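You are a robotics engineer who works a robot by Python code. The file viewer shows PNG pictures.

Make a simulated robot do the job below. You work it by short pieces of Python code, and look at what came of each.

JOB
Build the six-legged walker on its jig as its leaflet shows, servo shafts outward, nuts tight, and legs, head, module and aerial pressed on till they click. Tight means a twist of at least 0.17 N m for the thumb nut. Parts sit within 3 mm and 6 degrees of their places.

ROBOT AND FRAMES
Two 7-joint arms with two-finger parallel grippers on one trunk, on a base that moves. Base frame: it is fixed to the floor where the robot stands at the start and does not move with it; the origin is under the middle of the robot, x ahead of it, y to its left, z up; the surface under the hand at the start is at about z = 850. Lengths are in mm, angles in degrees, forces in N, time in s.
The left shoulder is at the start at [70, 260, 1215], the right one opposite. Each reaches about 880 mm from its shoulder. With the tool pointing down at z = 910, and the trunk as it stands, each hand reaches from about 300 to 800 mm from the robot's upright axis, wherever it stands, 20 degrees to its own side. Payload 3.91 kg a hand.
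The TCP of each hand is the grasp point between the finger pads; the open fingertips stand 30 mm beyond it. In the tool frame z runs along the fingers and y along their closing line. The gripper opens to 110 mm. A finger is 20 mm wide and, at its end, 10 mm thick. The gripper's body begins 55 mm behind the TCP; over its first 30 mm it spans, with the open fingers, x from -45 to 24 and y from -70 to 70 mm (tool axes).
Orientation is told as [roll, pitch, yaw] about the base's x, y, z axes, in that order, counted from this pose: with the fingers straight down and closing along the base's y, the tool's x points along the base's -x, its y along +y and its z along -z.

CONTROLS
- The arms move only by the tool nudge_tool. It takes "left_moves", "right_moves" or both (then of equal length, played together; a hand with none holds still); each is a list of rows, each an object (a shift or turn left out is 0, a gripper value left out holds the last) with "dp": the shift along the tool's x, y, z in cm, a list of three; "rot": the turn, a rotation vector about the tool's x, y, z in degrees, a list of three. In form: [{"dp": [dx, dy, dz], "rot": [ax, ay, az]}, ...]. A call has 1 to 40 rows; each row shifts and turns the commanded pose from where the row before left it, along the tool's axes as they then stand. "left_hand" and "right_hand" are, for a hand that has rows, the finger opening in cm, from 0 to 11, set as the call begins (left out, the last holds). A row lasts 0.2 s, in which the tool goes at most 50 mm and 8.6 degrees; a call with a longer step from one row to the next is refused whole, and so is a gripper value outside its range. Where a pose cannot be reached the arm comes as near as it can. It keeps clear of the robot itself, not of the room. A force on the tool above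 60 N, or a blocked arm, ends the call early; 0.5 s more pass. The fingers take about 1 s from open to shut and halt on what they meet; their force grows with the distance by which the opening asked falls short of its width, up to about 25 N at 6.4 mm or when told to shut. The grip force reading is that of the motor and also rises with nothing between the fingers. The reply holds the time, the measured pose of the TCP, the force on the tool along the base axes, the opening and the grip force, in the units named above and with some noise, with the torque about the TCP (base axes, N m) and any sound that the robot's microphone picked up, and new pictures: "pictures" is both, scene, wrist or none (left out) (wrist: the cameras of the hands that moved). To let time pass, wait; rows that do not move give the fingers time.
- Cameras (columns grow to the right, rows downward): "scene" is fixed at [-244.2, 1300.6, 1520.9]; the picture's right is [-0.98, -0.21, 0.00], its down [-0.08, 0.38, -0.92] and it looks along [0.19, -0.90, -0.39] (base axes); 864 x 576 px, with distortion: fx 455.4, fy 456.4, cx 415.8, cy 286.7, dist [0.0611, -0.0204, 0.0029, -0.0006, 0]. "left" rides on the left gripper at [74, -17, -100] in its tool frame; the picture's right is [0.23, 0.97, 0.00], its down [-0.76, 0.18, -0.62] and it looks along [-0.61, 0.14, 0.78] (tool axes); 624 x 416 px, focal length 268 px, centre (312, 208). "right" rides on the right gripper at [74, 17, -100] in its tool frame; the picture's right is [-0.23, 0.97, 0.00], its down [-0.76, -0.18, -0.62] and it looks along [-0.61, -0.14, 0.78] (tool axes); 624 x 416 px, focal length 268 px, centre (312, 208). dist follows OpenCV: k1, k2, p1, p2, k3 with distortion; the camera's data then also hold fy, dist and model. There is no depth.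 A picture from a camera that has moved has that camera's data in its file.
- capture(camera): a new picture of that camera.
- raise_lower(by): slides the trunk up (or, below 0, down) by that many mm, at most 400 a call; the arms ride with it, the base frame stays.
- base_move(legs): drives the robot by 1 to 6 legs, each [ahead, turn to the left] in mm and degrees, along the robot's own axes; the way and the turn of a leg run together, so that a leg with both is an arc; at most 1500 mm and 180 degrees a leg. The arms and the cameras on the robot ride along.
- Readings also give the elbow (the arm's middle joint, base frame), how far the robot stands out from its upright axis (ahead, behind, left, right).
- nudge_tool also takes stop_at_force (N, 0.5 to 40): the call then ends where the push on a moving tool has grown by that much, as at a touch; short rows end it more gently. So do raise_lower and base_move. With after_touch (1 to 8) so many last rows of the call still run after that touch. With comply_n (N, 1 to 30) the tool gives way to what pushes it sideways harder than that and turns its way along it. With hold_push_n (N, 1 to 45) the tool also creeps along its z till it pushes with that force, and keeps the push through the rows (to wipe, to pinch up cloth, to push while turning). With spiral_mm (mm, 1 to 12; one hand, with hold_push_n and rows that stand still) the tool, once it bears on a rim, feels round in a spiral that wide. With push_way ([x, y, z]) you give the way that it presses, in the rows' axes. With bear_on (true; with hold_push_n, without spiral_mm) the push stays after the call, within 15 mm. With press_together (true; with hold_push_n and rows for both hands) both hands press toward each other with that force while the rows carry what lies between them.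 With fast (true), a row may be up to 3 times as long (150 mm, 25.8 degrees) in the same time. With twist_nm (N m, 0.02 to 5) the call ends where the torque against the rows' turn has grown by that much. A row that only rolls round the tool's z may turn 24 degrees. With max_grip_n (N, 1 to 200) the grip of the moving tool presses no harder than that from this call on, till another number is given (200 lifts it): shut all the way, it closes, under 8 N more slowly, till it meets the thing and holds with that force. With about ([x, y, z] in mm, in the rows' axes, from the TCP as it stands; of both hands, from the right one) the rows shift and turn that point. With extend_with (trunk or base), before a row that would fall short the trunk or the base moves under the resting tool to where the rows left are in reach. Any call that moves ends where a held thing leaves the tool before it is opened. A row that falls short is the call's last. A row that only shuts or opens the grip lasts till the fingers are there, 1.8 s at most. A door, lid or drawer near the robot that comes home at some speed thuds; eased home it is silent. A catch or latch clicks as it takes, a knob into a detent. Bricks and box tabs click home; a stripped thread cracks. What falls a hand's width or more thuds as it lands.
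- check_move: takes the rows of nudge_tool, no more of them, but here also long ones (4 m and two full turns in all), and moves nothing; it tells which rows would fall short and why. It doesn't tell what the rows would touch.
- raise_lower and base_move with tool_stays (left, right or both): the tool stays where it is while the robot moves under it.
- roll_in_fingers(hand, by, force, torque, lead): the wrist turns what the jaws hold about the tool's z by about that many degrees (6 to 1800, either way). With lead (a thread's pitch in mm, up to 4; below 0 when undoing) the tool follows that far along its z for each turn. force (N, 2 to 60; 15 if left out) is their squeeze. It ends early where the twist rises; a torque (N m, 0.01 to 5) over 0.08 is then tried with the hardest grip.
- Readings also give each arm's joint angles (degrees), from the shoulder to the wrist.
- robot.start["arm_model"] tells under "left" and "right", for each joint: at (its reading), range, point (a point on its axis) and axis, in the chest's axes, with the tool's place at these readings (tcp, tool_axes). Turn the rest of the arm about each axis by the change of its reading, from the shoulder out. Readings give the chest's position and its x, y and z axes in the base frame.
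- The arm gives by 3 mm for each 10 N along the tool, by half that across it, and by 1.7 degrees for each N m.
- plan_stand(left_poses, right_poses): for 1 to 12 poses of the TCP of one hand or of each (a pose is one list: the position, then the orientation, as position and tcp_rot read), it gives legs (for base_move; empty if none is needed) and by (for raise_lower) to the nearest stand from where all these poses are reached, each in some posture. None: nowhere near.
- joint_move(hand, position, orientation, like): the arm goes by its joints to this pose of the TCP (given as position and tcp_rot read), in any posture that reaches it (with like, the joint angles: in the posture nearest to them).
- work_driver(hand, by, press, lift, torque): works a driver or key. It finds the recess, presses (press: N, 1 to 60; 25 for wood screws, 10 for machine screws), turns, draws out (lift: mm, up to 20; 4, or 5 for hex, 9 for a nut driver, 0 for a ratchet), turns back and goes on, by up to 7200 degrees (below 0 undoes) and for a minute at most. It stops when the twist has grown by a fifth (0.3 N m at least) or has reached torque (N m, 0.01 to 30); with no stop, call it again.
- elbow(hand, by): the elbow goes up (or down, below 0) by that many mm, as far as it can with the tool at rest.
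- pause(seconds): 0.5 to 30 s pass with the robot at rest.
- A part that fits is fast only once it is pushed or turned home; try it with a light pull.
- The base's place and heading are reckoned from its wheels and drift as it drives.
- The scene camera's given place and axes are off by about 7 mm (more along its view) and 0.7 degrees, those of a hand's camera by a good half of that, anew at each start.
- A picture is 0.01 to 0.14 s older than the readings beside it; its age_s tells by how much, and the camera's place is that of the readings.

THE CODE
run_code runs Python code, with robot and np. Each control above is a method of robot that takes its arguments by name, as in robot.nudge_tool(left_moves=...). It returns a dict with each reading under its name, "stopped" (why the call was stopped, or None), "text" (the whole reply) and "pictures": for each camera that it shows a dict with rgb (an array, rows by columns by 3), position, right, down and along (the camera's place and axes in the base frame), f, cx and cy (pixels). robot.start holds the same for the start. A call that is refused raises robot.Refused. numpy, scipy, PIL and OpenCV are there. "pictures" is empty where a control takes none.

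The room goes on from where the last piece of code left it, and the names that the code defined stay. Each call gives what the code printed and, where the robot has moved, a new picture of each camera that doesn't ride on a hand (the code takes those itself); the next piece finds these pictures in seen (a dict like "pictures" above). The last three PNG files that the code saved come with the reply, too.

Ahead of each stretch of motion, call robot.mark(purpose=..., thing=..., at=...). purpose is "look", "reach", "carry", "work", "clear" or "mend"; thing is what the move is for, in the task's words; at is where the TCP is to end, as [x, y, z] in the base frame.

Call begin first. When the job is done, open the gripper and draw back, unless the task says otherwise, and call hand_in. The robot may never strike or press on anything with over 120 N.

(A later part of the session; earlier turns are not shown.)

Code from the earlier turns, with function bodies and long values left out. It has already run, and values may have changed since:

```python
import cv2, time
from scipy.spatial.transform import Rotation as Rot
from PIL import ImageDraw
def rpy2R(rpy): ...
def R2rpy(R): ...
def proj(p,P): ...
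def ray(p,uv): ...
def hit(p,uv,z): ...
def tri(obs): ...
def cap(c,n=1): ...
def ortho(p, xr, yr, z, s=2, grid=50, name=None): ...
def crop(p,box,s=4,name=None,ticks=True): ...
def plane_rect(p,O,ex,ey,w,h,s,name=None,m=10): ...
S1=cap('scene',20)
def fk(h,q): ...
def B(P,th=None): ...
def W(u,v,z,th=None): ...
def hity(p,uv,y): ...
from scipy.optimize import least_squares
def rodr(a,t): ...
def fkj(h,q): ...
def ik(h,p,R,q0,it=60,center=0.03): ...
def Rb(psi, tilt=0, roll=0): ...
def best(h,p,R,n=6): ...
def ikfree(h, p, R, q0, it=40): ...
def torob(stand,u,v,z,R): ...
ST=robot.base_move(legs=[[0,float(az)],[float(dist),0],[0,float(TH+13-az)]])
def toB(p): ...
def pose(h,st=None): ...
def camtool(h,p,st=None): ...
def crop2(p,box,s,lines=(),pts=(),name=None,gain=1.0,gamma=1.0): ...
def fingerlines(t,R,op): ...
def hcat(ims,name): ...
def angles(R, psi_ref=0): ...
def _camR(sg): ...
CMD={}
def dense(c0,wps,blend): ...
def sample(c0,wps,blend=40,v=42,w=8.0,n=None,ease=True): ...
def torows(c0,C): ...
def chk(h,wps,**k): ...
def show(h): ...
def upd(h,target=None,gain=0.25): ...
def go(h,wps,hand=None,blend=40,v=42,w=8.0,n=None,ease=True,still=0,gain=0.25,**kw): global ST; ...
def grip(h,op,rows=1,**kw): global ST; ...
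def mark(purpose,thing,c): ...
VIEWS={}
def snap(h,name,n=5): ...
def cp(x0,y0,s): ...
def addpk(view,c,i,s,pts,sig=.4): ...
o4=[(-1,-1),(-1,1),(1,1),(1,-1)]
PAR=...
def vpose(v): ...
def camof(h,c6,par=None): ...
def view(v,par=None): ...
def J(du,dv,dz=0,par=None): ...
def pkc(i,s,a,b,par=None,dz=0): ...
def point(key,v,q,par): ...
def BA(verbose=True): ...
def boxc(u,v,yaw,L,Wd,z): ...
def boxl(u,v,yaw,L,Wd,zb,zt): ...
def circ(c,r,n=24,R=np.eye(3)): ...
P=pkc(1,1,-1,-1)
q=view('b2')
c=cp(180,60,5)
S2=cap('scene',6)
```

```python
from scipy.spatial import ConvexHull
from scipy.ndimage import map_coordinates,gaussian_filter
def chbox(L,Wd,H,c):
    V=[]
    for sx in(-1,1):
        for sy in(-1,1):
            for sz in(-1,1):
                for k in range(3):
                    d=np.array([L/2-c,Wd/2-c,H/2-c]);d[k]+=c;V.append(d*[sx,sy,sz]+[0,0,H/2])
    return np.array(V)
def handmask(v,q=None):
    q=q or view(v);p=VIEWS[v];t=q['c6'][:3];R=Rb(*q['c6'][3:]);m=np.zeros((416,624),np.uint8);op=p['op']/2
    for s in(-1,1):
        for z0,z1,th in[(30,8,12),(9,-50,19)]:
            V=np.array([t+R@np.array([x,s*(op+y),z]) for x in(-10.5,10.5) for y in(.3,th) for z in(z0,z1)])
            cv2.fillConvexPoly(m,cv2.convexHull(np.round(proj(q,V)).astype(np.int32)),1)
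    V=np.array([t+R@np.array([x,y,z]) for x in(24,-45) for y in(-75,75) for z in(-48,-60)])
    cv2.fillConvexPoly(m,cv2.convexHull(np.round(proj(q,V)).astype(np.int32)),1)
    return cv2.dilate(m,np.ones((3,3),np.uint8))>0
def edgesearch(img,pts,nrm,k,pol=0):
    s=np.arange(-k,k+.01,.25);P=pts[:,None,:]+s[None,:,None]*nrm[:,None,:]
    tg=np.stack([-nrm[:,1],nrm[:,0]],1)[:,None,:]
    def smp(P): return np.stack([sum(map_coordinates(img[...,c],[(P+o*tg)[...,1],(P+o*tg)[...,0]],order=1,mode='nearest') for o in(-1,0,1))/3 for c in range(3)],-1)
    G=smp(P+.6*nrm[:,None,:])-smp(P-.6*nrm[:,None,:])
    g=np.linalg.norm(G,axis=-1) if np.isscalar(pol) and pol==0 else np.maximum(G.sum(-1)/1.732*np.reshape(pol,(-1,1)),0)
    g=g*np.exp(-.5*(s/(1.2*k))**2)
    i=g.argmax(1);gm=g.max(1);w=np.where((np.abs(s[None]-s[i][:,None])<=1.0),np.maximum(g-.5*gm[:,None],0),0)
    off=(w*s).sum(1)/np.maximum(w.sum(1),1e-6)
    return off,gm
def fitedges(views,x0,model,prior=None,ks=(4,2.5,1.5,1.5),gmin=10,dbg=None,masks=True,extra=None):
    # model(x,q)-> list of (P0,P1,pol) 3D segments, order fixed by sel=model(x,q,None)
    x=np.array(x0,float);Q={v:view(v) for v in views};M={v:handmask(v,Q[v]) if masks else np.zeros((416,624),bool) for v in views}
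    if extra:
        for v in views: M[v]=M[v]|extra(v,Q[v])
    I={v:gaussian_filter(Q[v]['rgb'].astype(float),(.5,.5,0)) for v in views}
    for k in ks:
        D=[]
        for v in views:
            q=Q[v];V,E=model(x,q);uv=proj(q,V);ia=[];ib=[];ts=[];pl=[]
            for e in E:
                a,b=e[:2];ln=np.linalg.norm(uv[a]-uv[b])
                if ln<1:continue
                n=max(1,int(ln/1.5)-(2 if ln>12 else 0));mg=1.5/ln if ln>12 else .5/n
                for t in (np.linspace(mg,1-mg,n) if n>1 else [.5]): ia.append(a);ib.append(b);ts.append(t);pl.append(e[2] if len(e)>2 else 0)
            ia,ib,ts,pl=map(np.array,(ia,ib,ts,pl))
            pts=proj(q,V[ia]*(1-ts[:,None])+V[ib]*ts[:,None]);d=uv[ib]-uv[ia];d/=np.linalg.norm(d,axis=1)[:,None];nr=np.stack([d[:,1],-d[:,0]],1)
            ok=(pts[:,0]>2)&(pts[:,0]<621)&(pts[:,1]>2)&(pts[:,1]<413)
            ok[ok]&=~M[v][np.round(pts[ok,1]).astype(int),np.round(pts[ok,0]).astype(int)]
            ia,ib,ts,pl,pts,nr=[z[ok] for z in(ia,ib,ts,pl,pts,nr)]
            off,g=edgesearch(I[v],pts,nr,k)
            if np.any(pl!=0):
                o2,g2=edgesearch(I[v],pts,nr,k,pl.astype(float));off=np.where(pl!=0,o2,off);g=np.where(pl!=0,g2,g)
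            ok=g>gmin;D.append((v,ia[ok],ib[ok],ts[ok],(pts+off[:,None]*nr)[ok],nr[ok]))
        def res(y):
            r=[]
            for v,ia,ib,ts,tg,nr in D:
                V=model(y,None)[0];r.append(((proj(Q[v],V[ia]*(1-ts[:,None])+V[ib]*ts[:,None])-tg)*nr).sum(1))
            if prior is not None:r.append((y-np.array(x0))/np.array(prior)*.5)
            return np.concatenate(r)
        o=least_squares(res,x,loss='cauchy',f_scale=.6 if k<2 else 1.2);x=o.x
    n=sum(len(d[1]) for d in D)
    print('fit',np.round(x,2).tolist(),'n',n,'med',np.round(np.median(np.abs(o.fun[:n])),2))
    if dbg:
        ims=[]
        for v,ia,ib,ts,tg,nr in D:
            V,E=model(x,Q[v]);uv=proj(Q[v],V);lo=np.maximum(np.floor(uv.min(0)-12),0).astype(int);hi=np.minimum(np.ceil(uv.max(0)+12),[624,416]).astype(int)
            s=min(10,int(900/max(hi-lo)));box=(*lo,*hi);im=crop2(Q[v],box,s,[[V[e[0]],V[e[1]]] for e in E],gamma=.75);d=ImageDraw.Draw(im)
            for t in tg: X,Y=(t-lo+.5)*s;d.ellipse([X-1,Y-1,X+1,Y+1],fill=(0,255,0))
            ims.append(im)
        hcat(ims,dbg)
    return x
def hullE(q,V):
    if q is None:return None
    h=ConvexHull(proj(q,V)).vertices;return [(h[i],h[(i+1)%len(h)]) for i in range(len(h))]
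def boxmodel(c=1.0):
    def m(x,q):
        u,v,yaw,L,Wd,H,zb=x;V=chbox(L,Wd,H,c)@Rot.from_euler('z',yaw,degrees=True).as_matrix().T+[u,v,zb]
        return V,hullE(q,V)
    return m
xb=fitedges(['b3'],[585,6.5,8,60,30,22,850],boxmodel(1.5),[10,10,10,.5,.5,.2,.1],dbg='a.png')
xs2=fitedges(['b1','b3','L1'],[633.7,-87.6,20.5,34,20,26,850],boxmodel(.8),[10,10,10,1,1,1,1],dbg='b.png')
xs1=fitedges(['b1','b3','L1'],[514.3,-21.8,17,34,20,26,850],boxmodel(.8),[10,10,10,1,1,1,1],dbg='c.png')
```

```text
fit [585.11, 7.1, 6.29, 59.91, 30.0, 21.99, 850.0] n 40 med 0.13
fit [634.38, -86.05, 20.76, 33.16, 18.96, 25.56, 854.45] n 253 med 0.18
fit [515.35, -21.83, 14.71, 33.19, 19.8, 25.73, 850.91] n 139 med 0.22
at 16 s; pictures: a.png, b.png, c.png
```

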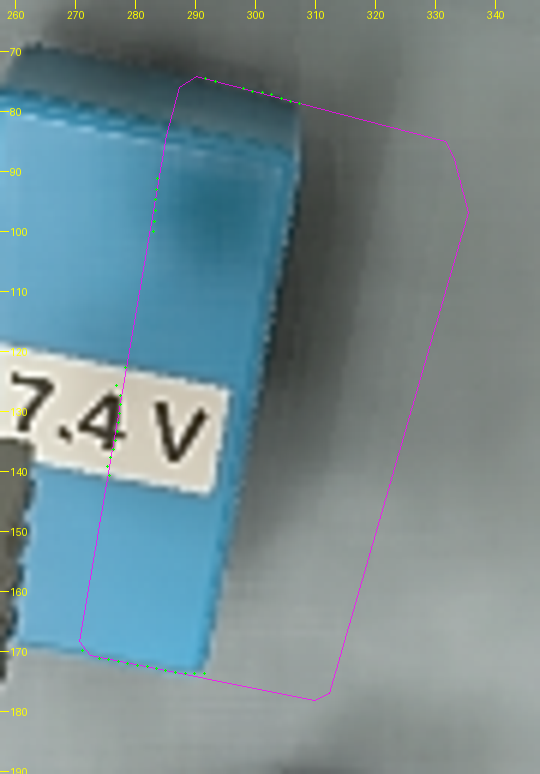

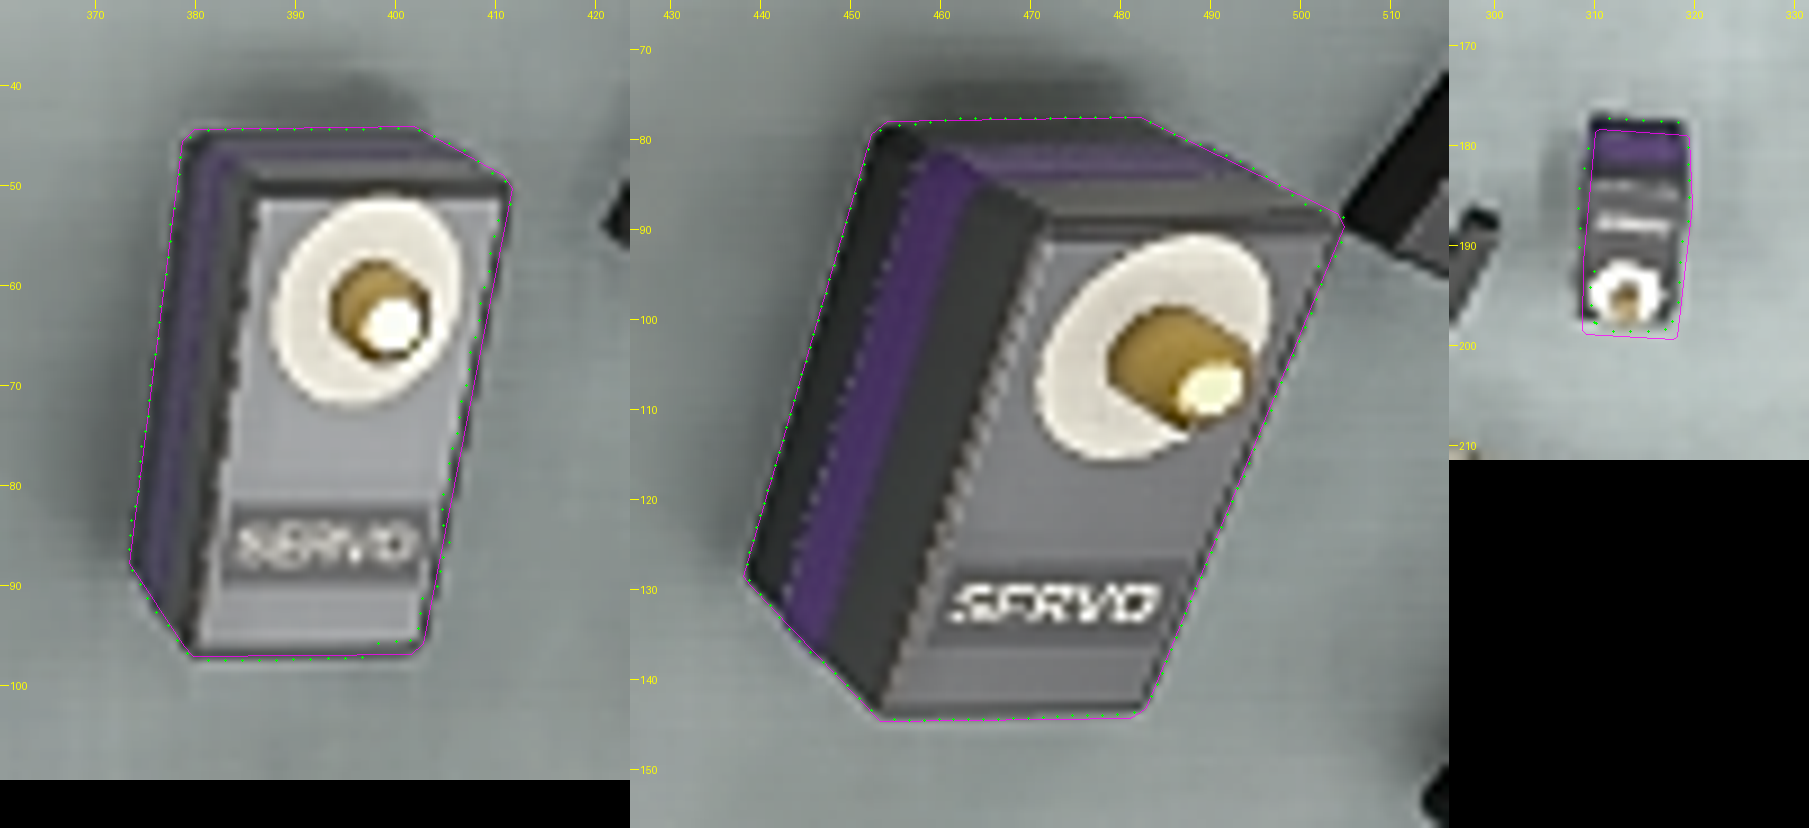

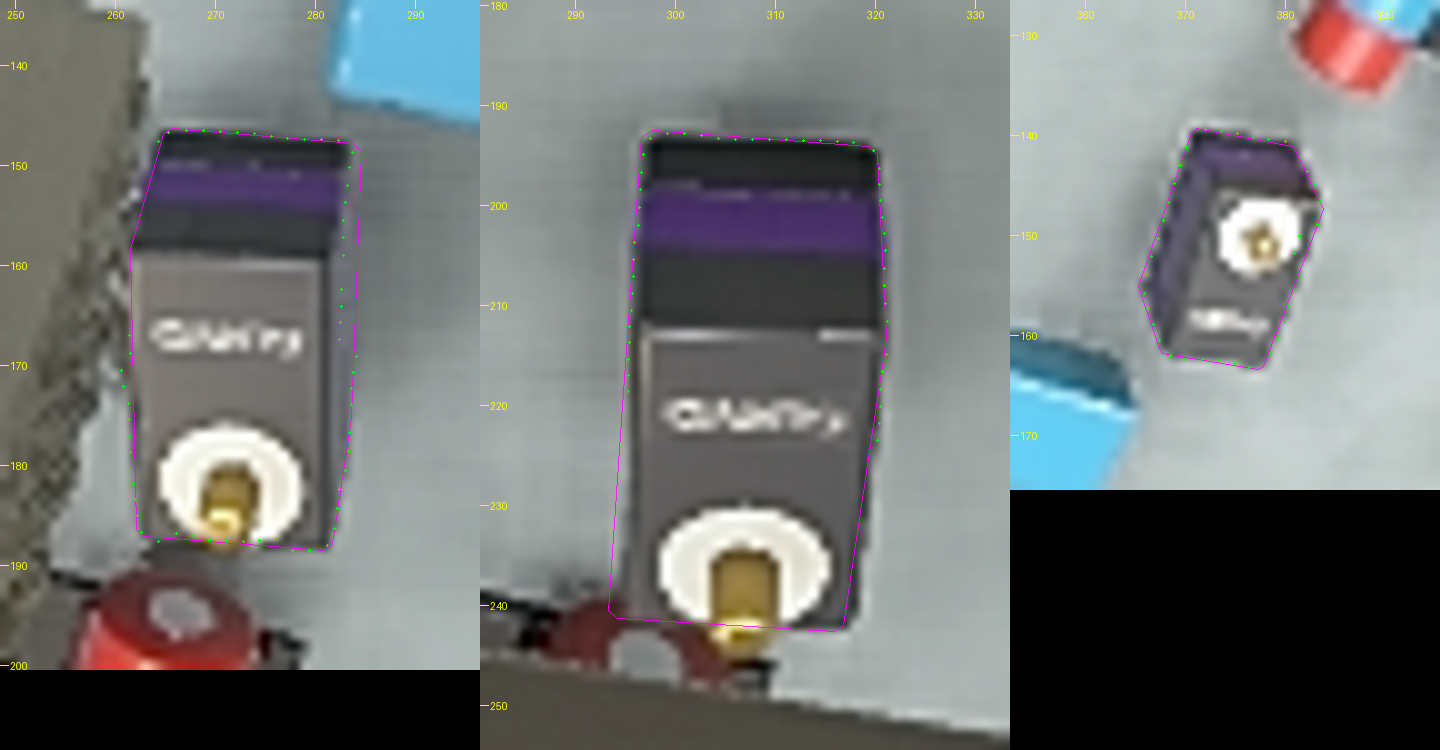

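```python
q=view('b3');pts=np.array([hit(q,uv,872) for uv in[(256,77),(307,87),(291.5,173.5)]]);print(pts,(pts[0]+pts[2])/2)
c0=(pts[0]+pts[2])/2
xb=fitedges(['b3'],[c0[0],c0[1],7,60,30,22,850],boxmodel(1.5),[10,10,10,.5,.5,.2,.1],dbg='a.png')
snap('left','b3x');xb2=fitedges(['b3x'],xb,boxmodel(1.5),[10,10,10,.5,.5,.2,.1])
for uv in[(244,105),(241,118),(243,110)]:print(hit(q,uv,858))
```

```text
[[610.1  41.6 872. ]
 [614.9  13.  872. ]
 [557.1   4.2 872. ]] [583.6  22.9 872. ]
fit [583.1, 22.41, 8.19, 60.01, 28.8, 21.93, 850.0] n 133 med 0.09
fit [583.07, 22.4, 8.19, 60.03, 28.8, 21.87, 849.99] n 133 med 0.1
[587.3  46.5 858. ]
[578.2  46.7 858. ]
[583.9  46.5 858. ]
at 16 s; pictures: a.png
```

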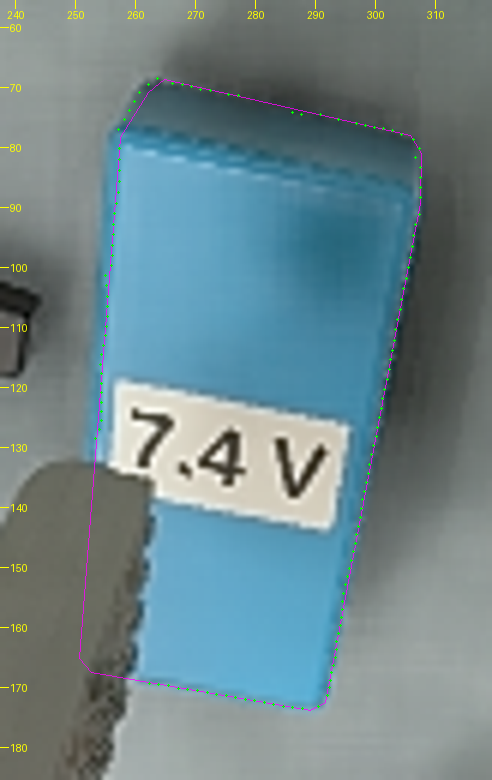

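```python
mark('reach','battery',(583.1,22.9,891))
go('left',[(583.1,22.9,922,188.2),(583.1,22.9,891,188.2)],hand=44,blend=15,v=20,stop_at_force=6)
p=snap('left','b4');xb=fitedges(['b4'],[583.1,22.9,8.2,60,30,22,850],boxmodel(1.5),[10,10,10,.5,.5,.2,.1],dbg='a.png')
```

```text
left t 19.0 meas [584.1  23.5 891.1 188.4   0.2  -0.1] cmd [583.4  23.  891.  188.2   0.   -0. ] F [-0.5 -0.   0. ] M [-0.01, 0.0, -0.01] open 44.0 gf 0.1 q [101.3, 24.7, -121.4, 102.7, -61.8, 4.5, -17.5] stopped None
    ["left joints allow a turn about the tool's z of: [160.0, -190.0]"]
fit [583.05, 24.71, 8.55, 60.12, 29.85, 21.89, 850.0] n 186 med 0.13
at 19 s; pictures: scene, a.png
```

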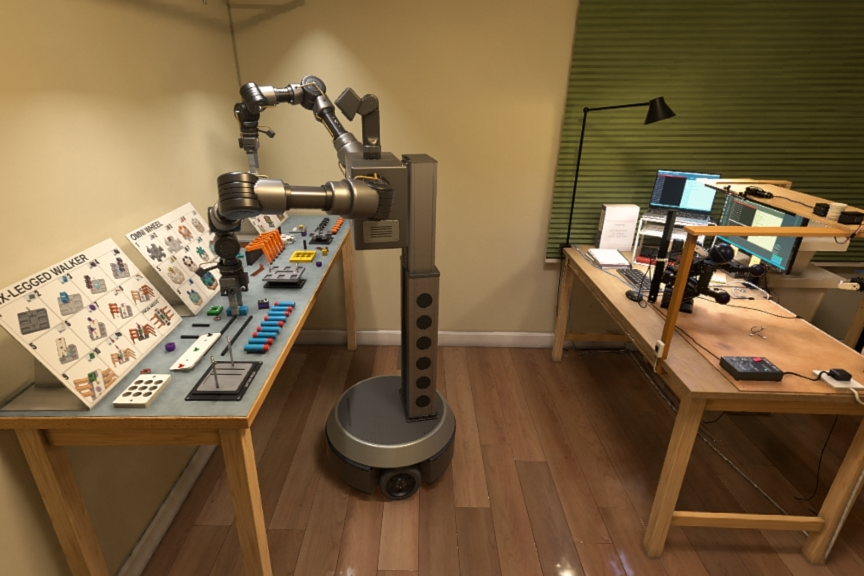

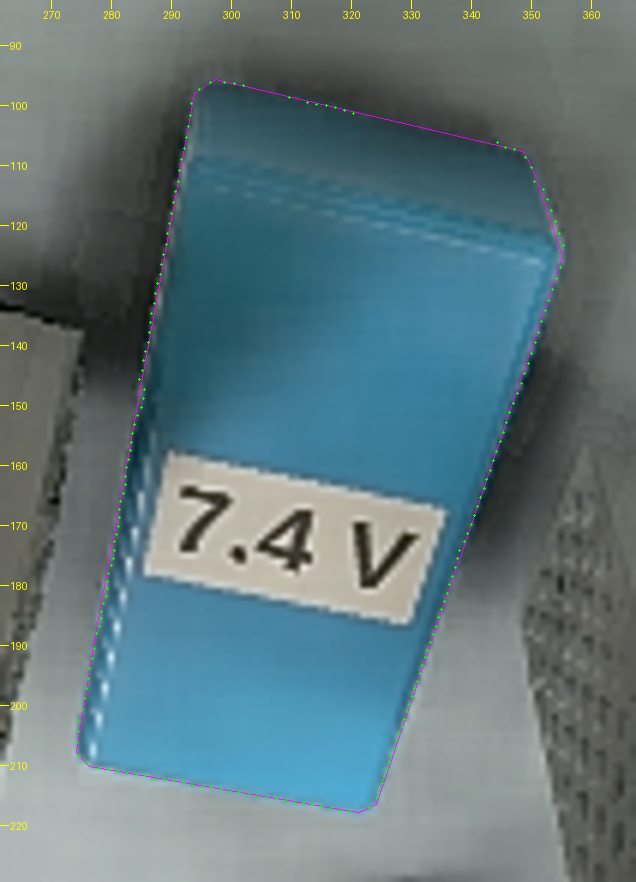

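```python
grip('left',0)
snap('left','b5');xb=fitedges(['b5'],[583.1,23.3,8.2,60,30,22,850],boxmodel(1.5),[10,10,10,.5,.5,.2,.1],dbg='a.png')
def inhand(v,x):
    c6=view(v)['c6'];R=Rb(*c6[3:]);Ro=Rot.from_euler('z',x[2],degrees=True).as_matrix()
    H=(R.T@(np.array([x[0],x[1],x[6]])-c6[:3]),R.T@Ro);print('in hand',np.round(H[0],2).tolist(),'dyaw',round(x[2]-c6[3],2));return H
HB=inhand('b5',xb)
if 24<ST['left_opening']<32 and abs(HB[0][0])<5:
    mark('carry','battery',(502.3,-222.3,931))
    go('left',[(583,23,975,188),(502.3,-130,985,180.2),(502.3,-222.3,962,180.2)],blend=45)
    snap('left','b6');crop2(view('b6'),(60,0,600,280),2.8,[[pkc(i,s,a,b) for a,b in o4+o4[:1]] for i in(-1,0,1) for s in(-1,1)]+[[pkc(0,0,a,b) for a,b in o4+o4[:1]]],name='b.png',gamma=.8)
```

```text
left t 20.0 meas [584.2  23.7 890.9 188.4   0.2  -0. ] cmd [583.4  23.  891.  188.2   0.   -0. ] F [-0.4 -0.2  0.5] M [0.05, -0.02, -0.01] open 29.4 gf 24.9 q [101.2, 24.6, -121.4, 102.6, -61.9, 4.5, -17.5] stopped None
    ["left joints allow a turn about the tool's z of: [160.0, -190.0]"]
fit [583.4, 23.08, 8.25, 60.04, 29.98, 21.87, 850.0] n 102 med 0.07
in hand [-0.11, -0.06, 41.04] dyaw -180.11
left t 22.8 meas [ 502.9 -222.2  961.   180.3    0.3    0.2] cmd [ 502.4 -222.3  961.8  180.2    0.1    0.1] F [-0.9 -0.8 -0.9] M [-0.01, -0.03, -0.01] open 29.4 gf 25.1 q [106.3, -5.0, -107.0, 112.7, -67.1, 8.3, 15.1] stopped None
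    ["left joints allow a turn about the tool's z of: [190.0, -160.0]"]
at 23 s; pictures: scene, a.png, b.png
```

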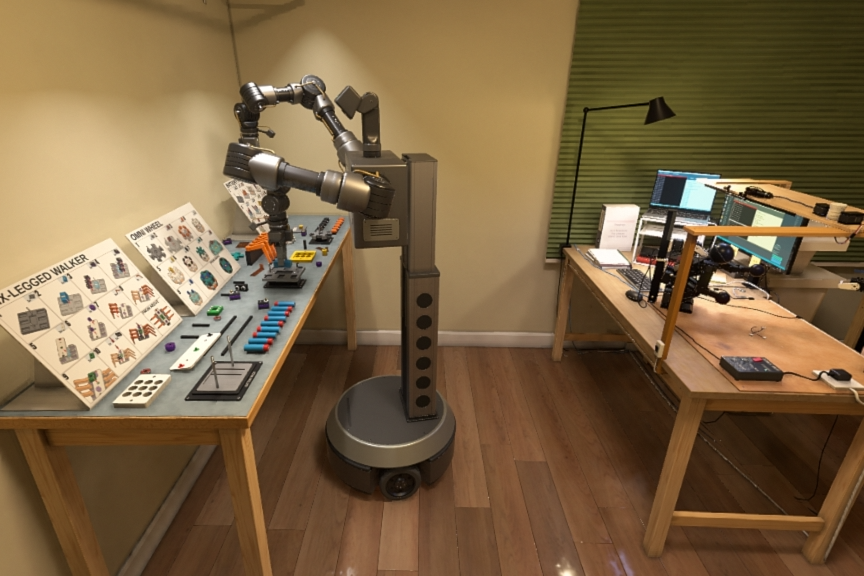

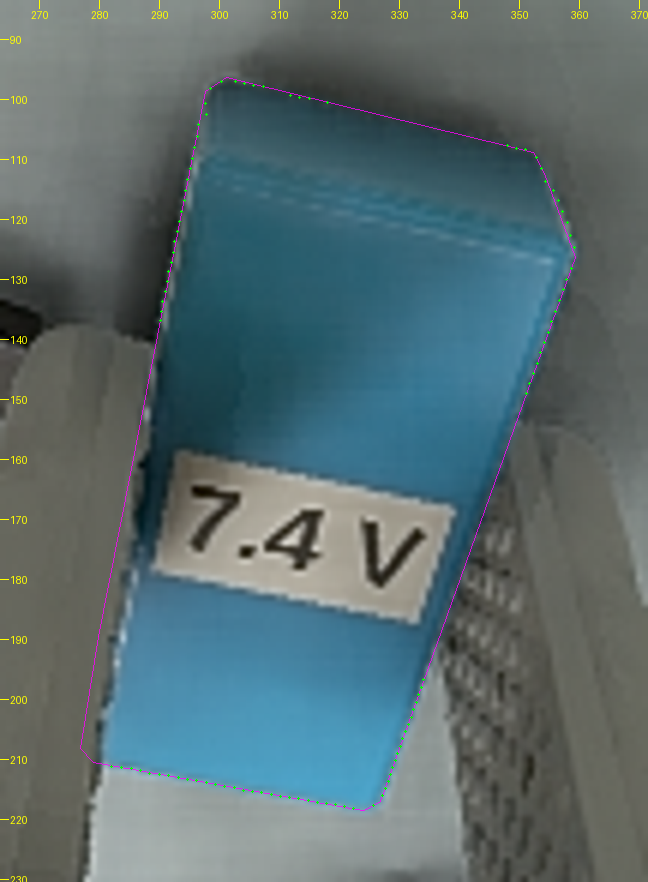

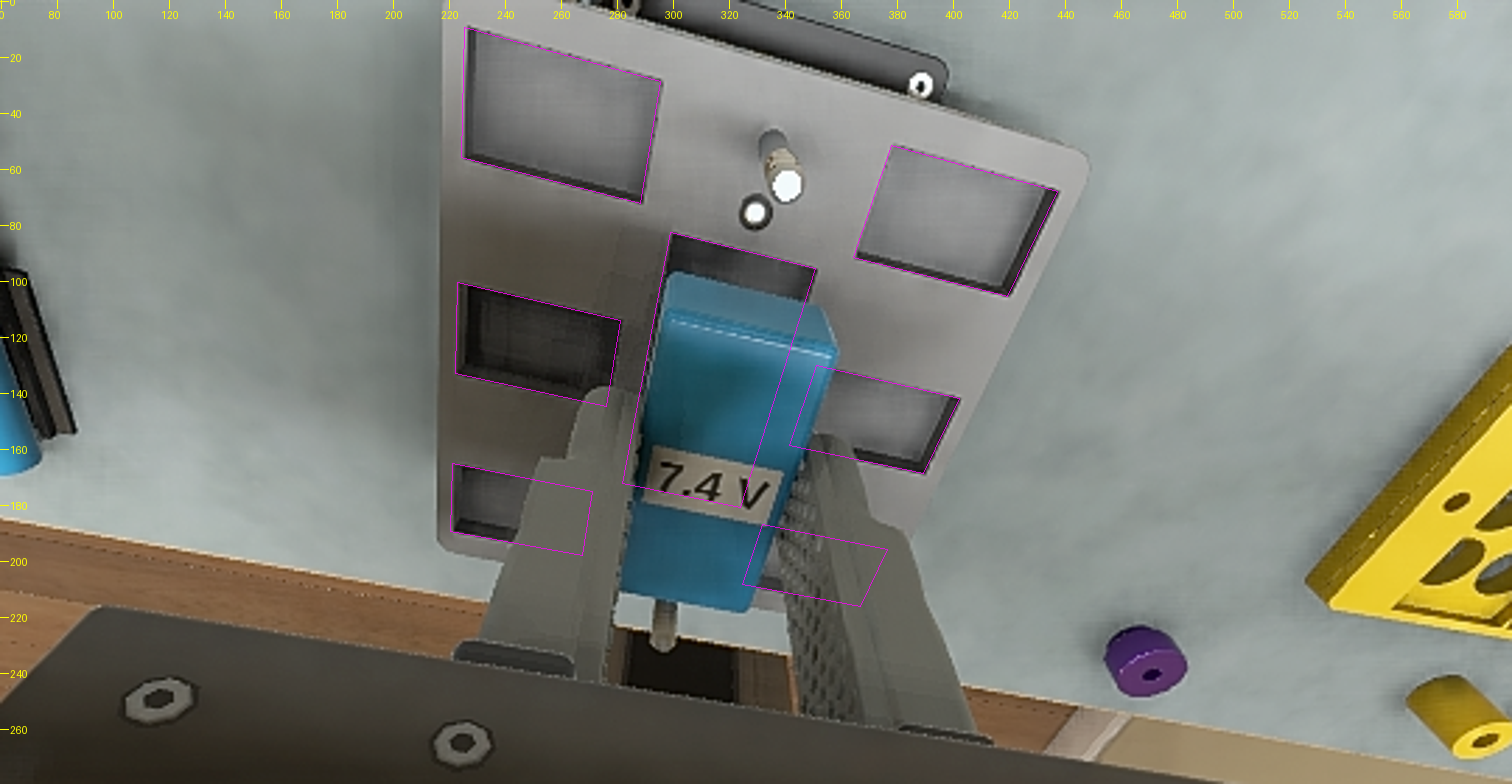

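```python
ALLP=[(i,s) for i in(-1,0,1) for s in(-1,1)]+[(0,0)]
def jigmodel(pockets):
    def m(x,q):
        par={'jig':x[:4],'pk':x[4:10] if len(x)>4 else PAR['pk']}
        V=np.array([pkc(i,s,a,b,par) for i,s in pockets for a,b in o4])
        if q is None:return V,None
        uv=proj(q,V);E=[]
        for k in range(len(pockets)):
            c=uv[4*k:4*k+4].mean(0)
            for j in range(4):
                a,b=4*k+j,4*k+(j+1)%4;d=uv[b]-uv[a];n=np.array([d[1],-d[0]])
                E.append((a,b,1 if n@((uv[a]+uv[b])/2-c)>0 else -1))
        return V,E
    return m
def heldV(q,H,V):
    R=Rb(*q['c6'][3:]);return q['c6'][:3]+(V@H[1].T+H[0])@R.T
def polymask(q,Vs,grow=5):
    m=np.zeros((416,624),np.uint8)
    for V in Vs: cv2.fillConvexPoly(m,cv2.convexHull(np.round(proj(q,V)).astype(np.int32)),1)
    return cv2.dilate(m,np.ones((grow,grow),np.uint8))>0
VB=chbox(60,30,22,1.5);VS=chbox(34,20,26,.8)
xj=fitedges(['b6'],np.r_[PAR['jig'],PAR['pk']],jigmodel(ALLP),[5,5,5,2,.3,.3,.01,.01,.3,.3],gmin=5,extra=lambda v,q:polymask(q,[heldV(q,HB,VB)]),dbg='a.png')
xj2=fitedges(['L1'],np.r_[PAR['jig'],PAR['pk']],jigmodel(ALLP),[5,5,5,2,.3,.3,.01,.01,.3,.3],gmin=5,ks=(1.5,1.5))
xj3=fitedges(['b1'],np.r_[PAR['jig'],PAR['pk']],jigmodel(ALLP),[5,5,5,2,.3,.3,.01,.01,.3,.3],gmin=5,ks=(1.5,1.5))
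q=view('b6');print(q['c6'],VIEWS['b6']['meas'],VIEWS['b6']['meas2'],VIEWS['b6']['cmd'])
xb6=fitedges(['b6'],[502.4,-222.3,0,60,30,22,q['c6'][2]-41],boxmodel(1.5),[10,10,10,.1,.1,.1,.1],dbg='b.png');inhand('b6',xb6)
```

```text
fit [502.23, -222.84, 896.76, 0.25, 17.68, 10.68, 40.05, 45.12, 30.62, 15.62] n 500 med 0.09
fit [502.32, -222.22, 897.06, 0.23, 17.79, 10.73, 40.05, 44.93, 30.61, 15.9] n 327 med 0.06
fit [502.32, -222.15, 897.11, 0.21, 17.44, 10.53, 40.05, 44.93, 30.48, 15.56] n 148 med 0.05
[ 503.  -222.5  961.3  180.3    0.2    0.2] [ 502.9 -222.2  961.   180.3    0.3    0.2] [ 503.6 -223.1  961.   180.3    0.2    0.2] [ 502.4 -222.3  961.8  180.2    0.1    0.1]
fit [502.8, -222.32, 0.24, 59.98, 29.86, 21.97, 920.23] n 124 med 0.07
in hand [-0.03, -0.08, 41.03] dyaw -180.02
at 23 s; pictures: a.png, b.png
```

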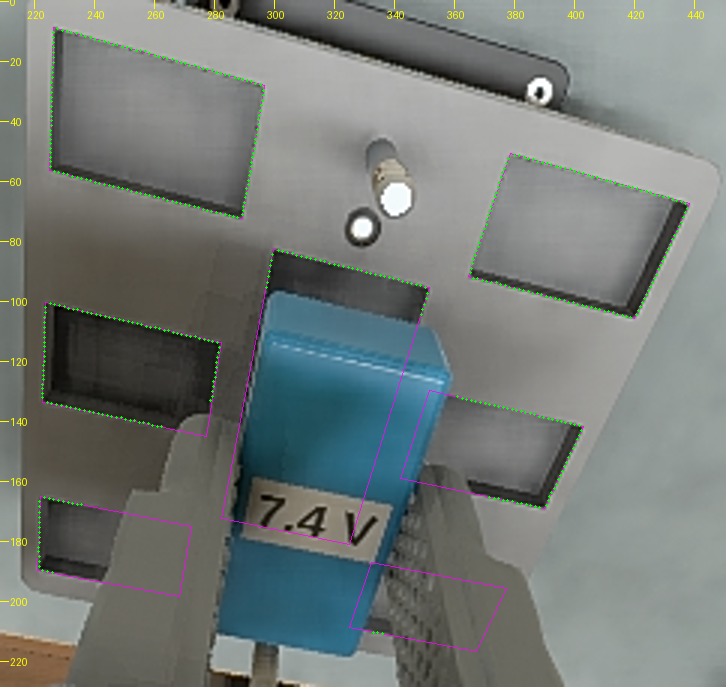

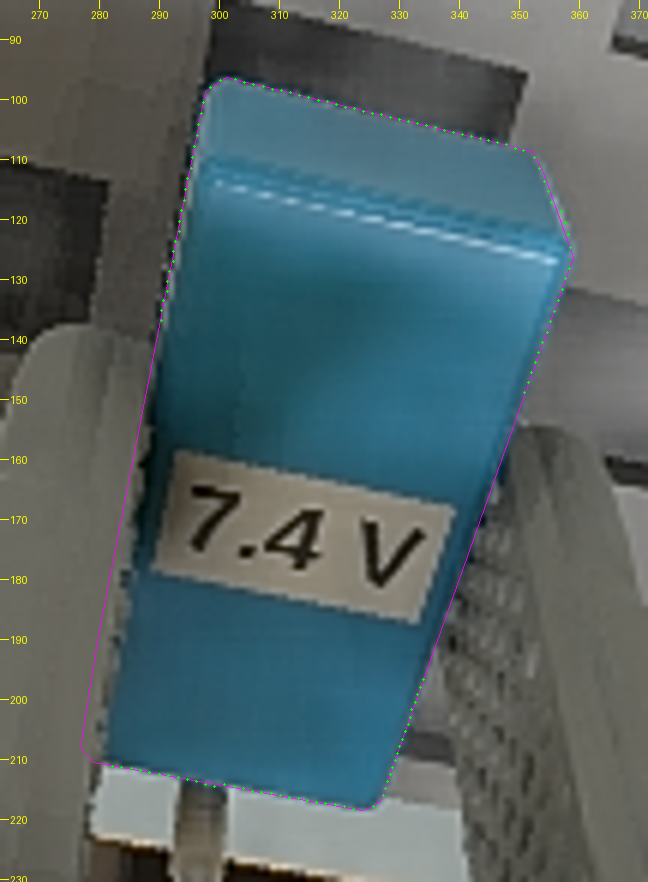

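```python
PAR['pk']=np.array([17.6,10.6,40,45,30.6,15.6])
c=CMD['left'].copy();c[:2]+=[-.55,-.5]
a=c.copy();a[2]-=8;b=c.copy();b[2]-=31
go('left',[a,b],blend=3,v=4,stop_at_force=5,still=2)
snap('left','b7')
xj=fitedges(['b7'],PAR['jig'],jigmodel(ALLP[:6]),[5,5,5,2],gmin=5,extra=lambda v,q:polymask(q,[heldV(q,HB,VB)]),dbg='a.png')
q=view('b7');print(heldV(q,HB,np.zeros((1,3))))
```

```text
left t 25.2 meas [ 501.5 -223.4  937.7  180.3    0.3    0.2] cmd [ 501.5 -223.4  937.7  180.3    0.3    0.2] F [ 0.5  0.1 -0.3] M [-0.01, 0.02, -0.01] open 29.4 gf 24.7 q [103.6, -5.7, -108.8, 111.8, -66.6, 5.5, 14.5] stopped stopped in row 10 (left hand): the force on the tool changed by as much as was asked; the commanded pose now lies on the row's line, as far along as the tool got
    ["left joints allow a turn about the tool's z of: [190.0, -160.0]", "stopped in row 10 (left hand): the force on the tool changed by as much as was asked; the commanded pose now lies on the row's line, as far along as the tool got"]
fit [501.76, -222.88, 896.15, 0.32] n 490 med 0.13
[[ 500.9 -223.1  896.4]]
at 25 s; pictures: scene, a.png
```

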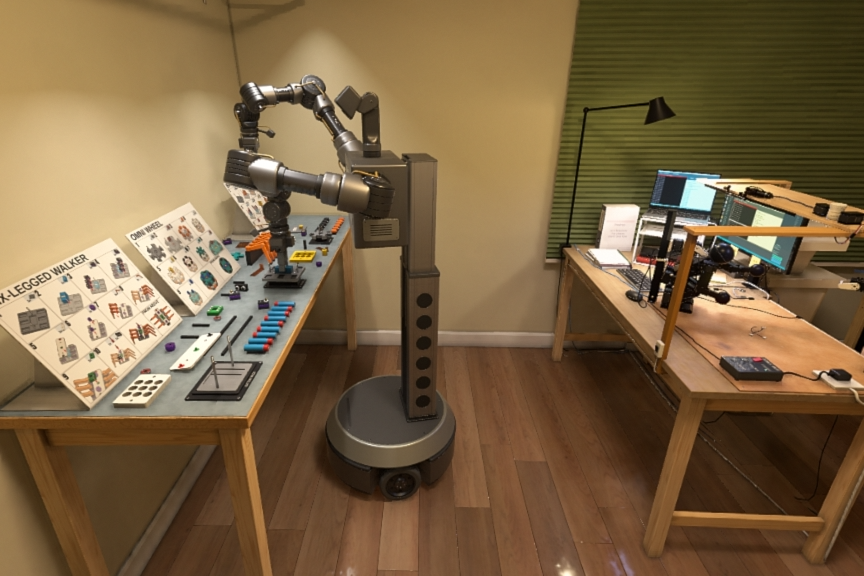

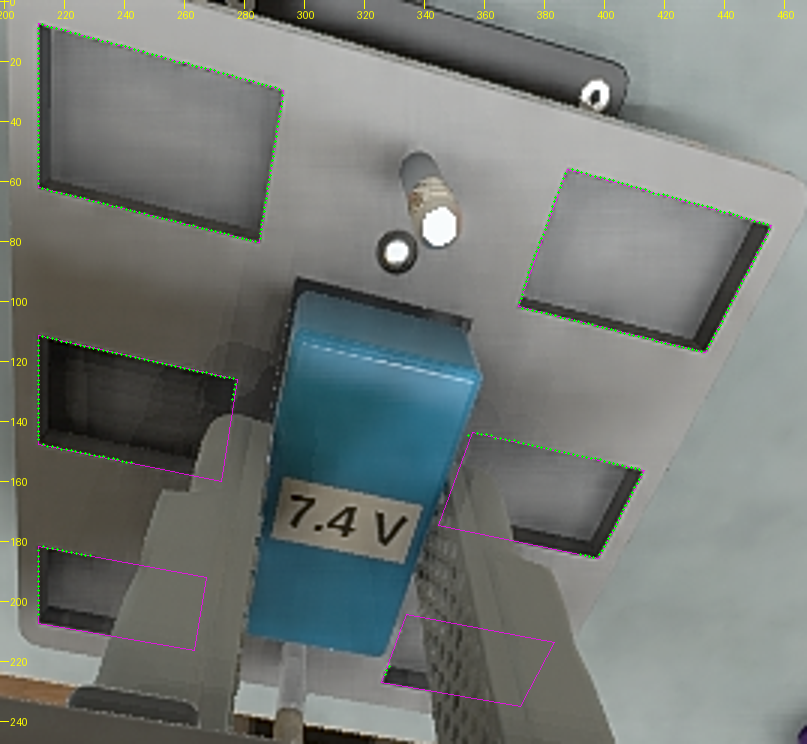

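```python
c=CMD['left'].copy();a=c+[1.0,.2,.6,0,0,0];b=a+[0,0,-8,0,0,0]
go('left',[a,b],blend=.3,v=1.6,stop_at_force=5,still=1)
snap('left','b8')
xj=fitedges(['b8'],PAR['jig'],jigmodel(ALLP[:6]),[5,5,5,2],gmin=5,extra=lambda v,q:polymask(q,[heldV(q,HB,VB)]),dbg='a.png')
q=view('b8');print(heldV(q,HB,np.zeros((1,3)))-xj[:3])
```

```text
left t 26.7 meas [ 501.5 -223.4  937.7  180.3    0.3    0.2] cmd [ 501.5 -223.4  937.7  180.3    0.3    0.2] F [ 0.1 -0.  -0.5] M [-0.03, 0.07, -0.02] open 29.4 gf 24.4 q [103.5, -5.7, -108.8, 111.8, -66.6, 5.5, 14.5] stopped stopped in row 5 (left hand): the force on the tool changed by as much as was asked; the commanded pose now lies on the row's line, as far along as the tool got
    ["left joints allow a turn about the tool's z of: [190.0, -160.0]", "stopped in row 5 (left hand): the force on the tool changed by as much as was asked; the commanded pose now lies on the row's line, as far along as the tool got"]
fit [501.7, -222.81, 896.17, 0.31] n 490 med 0.14
[[-0.8 -0.3  0.2]]
at 27 s; pictures: scene, a.png
```

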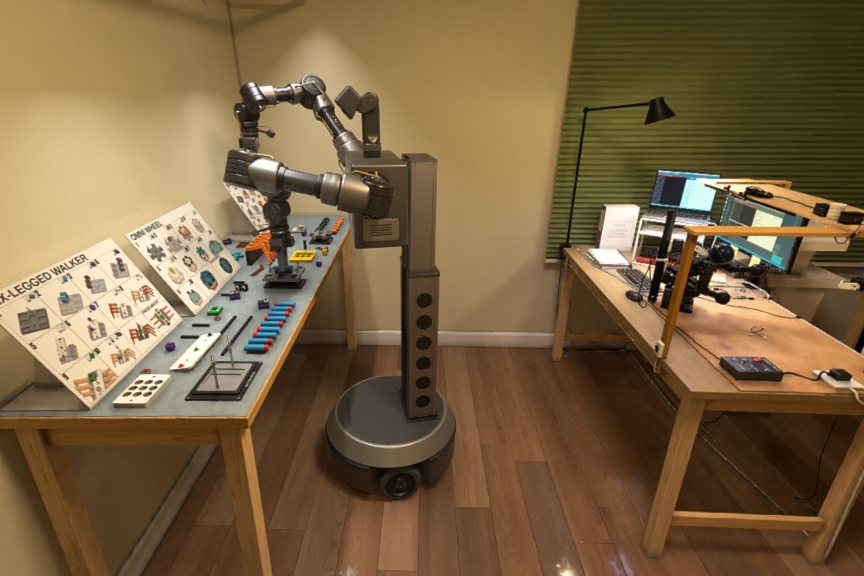

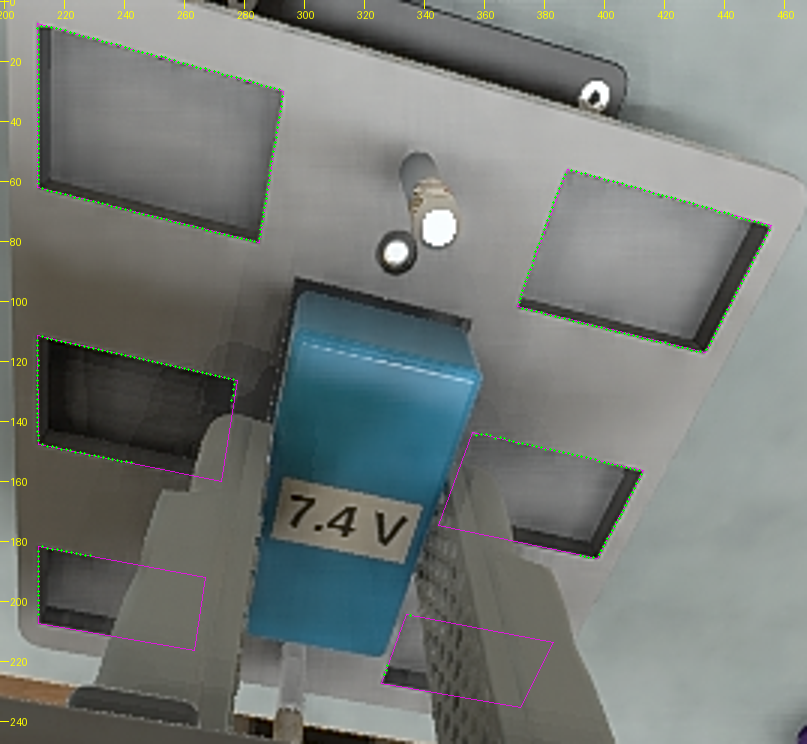

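```python
def rel(h,d,**k):
    c=CMD[h].copy();c[:len(d)]+=d;go(h,[c],**k)
def jigfit(v,H=None,V=None,pockets=ALLP[:6],dbg='a.png',more=(),ks=(4,2.5,1.5,1.5)):
    return fitedges([v],PAR['jig'],jigmodel(pockets),[5,5,5,2],gmin=5,ks=ks,extra=lambda v,q:polymask(q,([heldV(q,H,V)] if H is not None else [])+list(more)),dbg=dbg)
rel('left',[1.0,.3,2.2],v=3,gain=0)
snap('left','b9');xj=jigfit('b9',HB,VB)
q=view('b9');print(heldV(q,HB,np.zeros((1,3)))-xj[:3],VIEWS['b9']['meas2'],VIEWS['b8']['meas2'],VIEWS['b7']['meas2'])
```

```text
left t 27.1 meas [ 504.2 -222.7  939.8  180.3    0.3    0.2] cmd [ 502.5 -223.1  939.9  180.3    0.3    0.2] F [-0.4 -0.2 -0.3] M [0.01, -0.01, 0.03] open 29.4 gf 24.2 q [103.7, -5.7, -108.7, 111.5, -66.7, 5.8, 14.2] stopped None
    ["left joints allow a turn about the tool's z of: [190.0, -160.0]"]
fit [502.17, -222.61, 896.69, 0.32] n 474 med 0.1
[[ 1.3 -0.5  1.7]] [ 504.6 -224.3  938.5  180.2    0.3    0.3] [ 500.6 -223.1  937.   180.2    0.3    0.2] [ 500.6 -223.1  936.9  180.2    0.3    0.2]
at 27 s; pictures: scene, a.png
```

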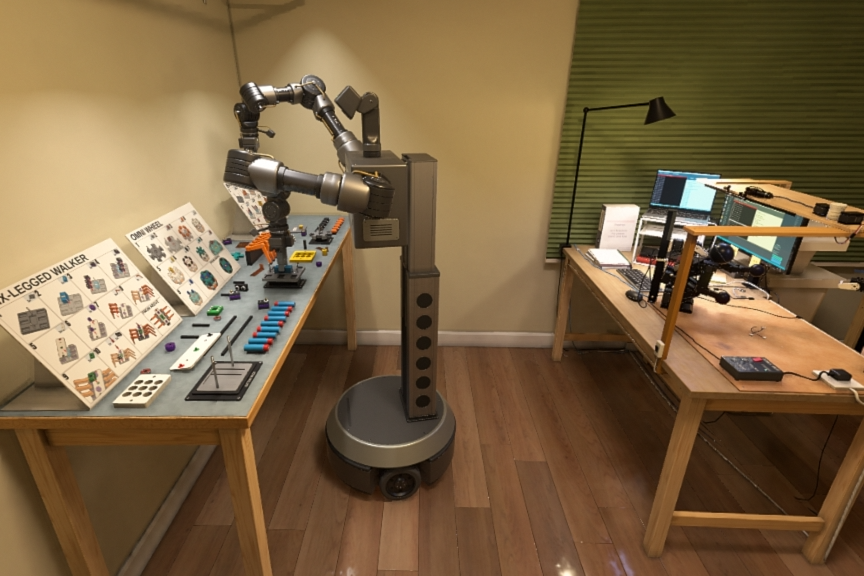

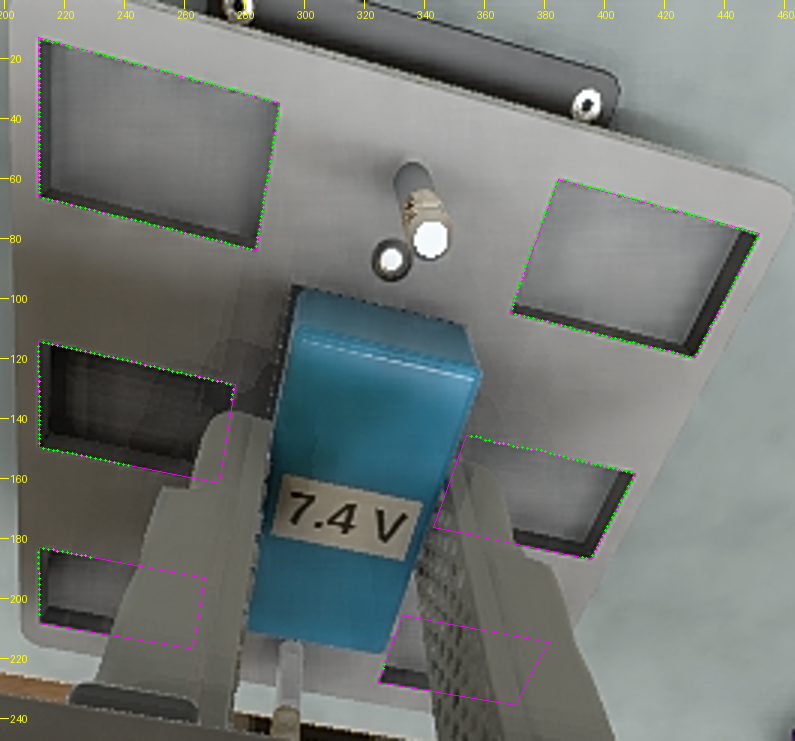

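```python
rel('left',[-1.1,.5,-.5],v=3,gain=0)
snap('left','b10');xj=jigfit('b10',HB,VB)
q=view('b10');print(heldV(q,HB,np.zeros((1,3)))-xj[:3],VIEWS['b10']['meas2'])
```

```text
left t 27.6 meas [ 502.4 -222.5  940.3  180.3    0.2    0.2] cmd [ 501.4 -222.6  939.4  180.3    0.3    0.2] F [-0.4 -0.  -1.1] M [-0.01, 0.0, -0.02] open 29.4 gf 24.9 q [103.7, -5.6, -108.7, 112.0, -66.7, 5.6, 14.6] stopped None
    ["left joints allow a turn about the tool's z of: [190.0, -160.0]"]
fit [502.26, -223.03, 896.95, 0.28] n 486 med 0.13
[[-0.3  0.5  1.6]] [ 502.8 -223.2  939.   180.4    0.1    0.3]
at 28 s; pictures: scene, a.png
```

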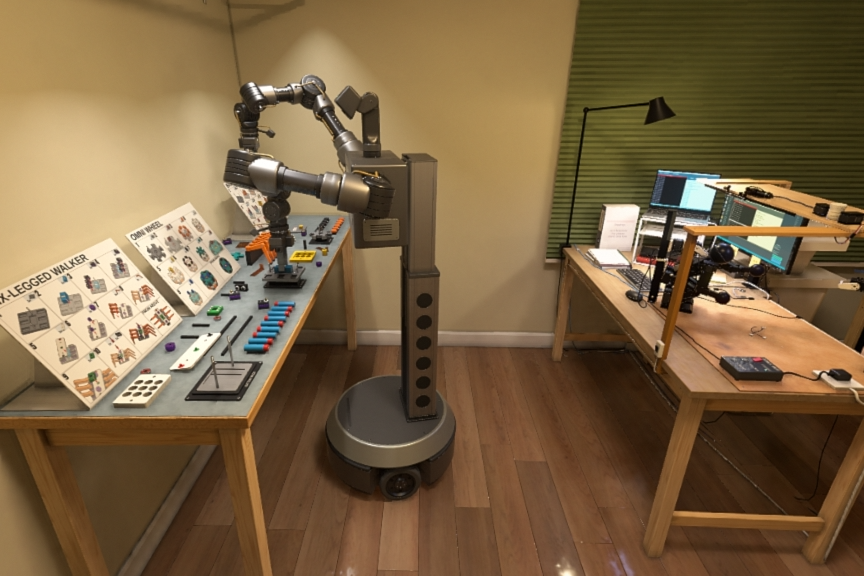

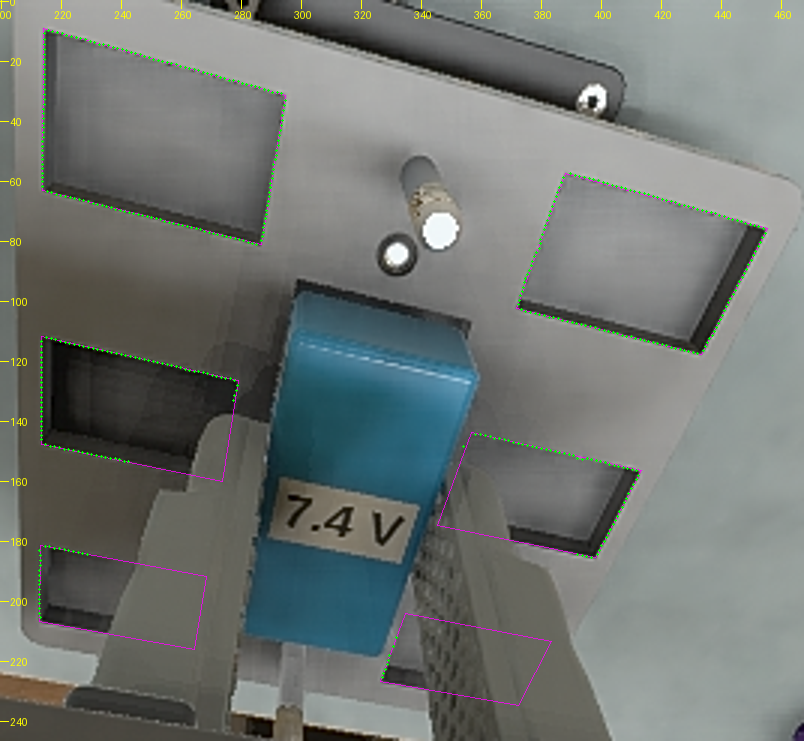

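```python
c=CMD['left'].copy();a=c+[.3,-.3,-1,0,0,0];b=a+[0,0,-8.5,0,0,0]
go('left',[a,b],blend=.3,v=2,stop_at_force=5,still=1,gain=0)
snap('left','b11');xj=jigfit('b11',HB,VB)
q=view('b11');print(heldV(q,HB,np.zeros((1,3)))-xj[:3])
```

```text
left t 29.7 meas [ 502.9 -221.8  931.2  180.3    0.2    0.2] cmd [ 501.7 -222.9  929.9  180.3    0.3    0.2] F [-1.5  0.9  1.1] M [-0.02, -0.04, -0.02] open 29.4 gf 24.8 q [102.7, -5.7, -109.4, 111.7, -66.4, 4.5, 14.3] stopped None
    ["left joints allow a turn about the tool's z of: [190.0, -160.0]"]
fit [502.68, -223.16, 896.44, 0.34] n 503 med 0.12
[[-0.6  0.6 -6.7]]
at 30 s; pictures: scene, a.png
```

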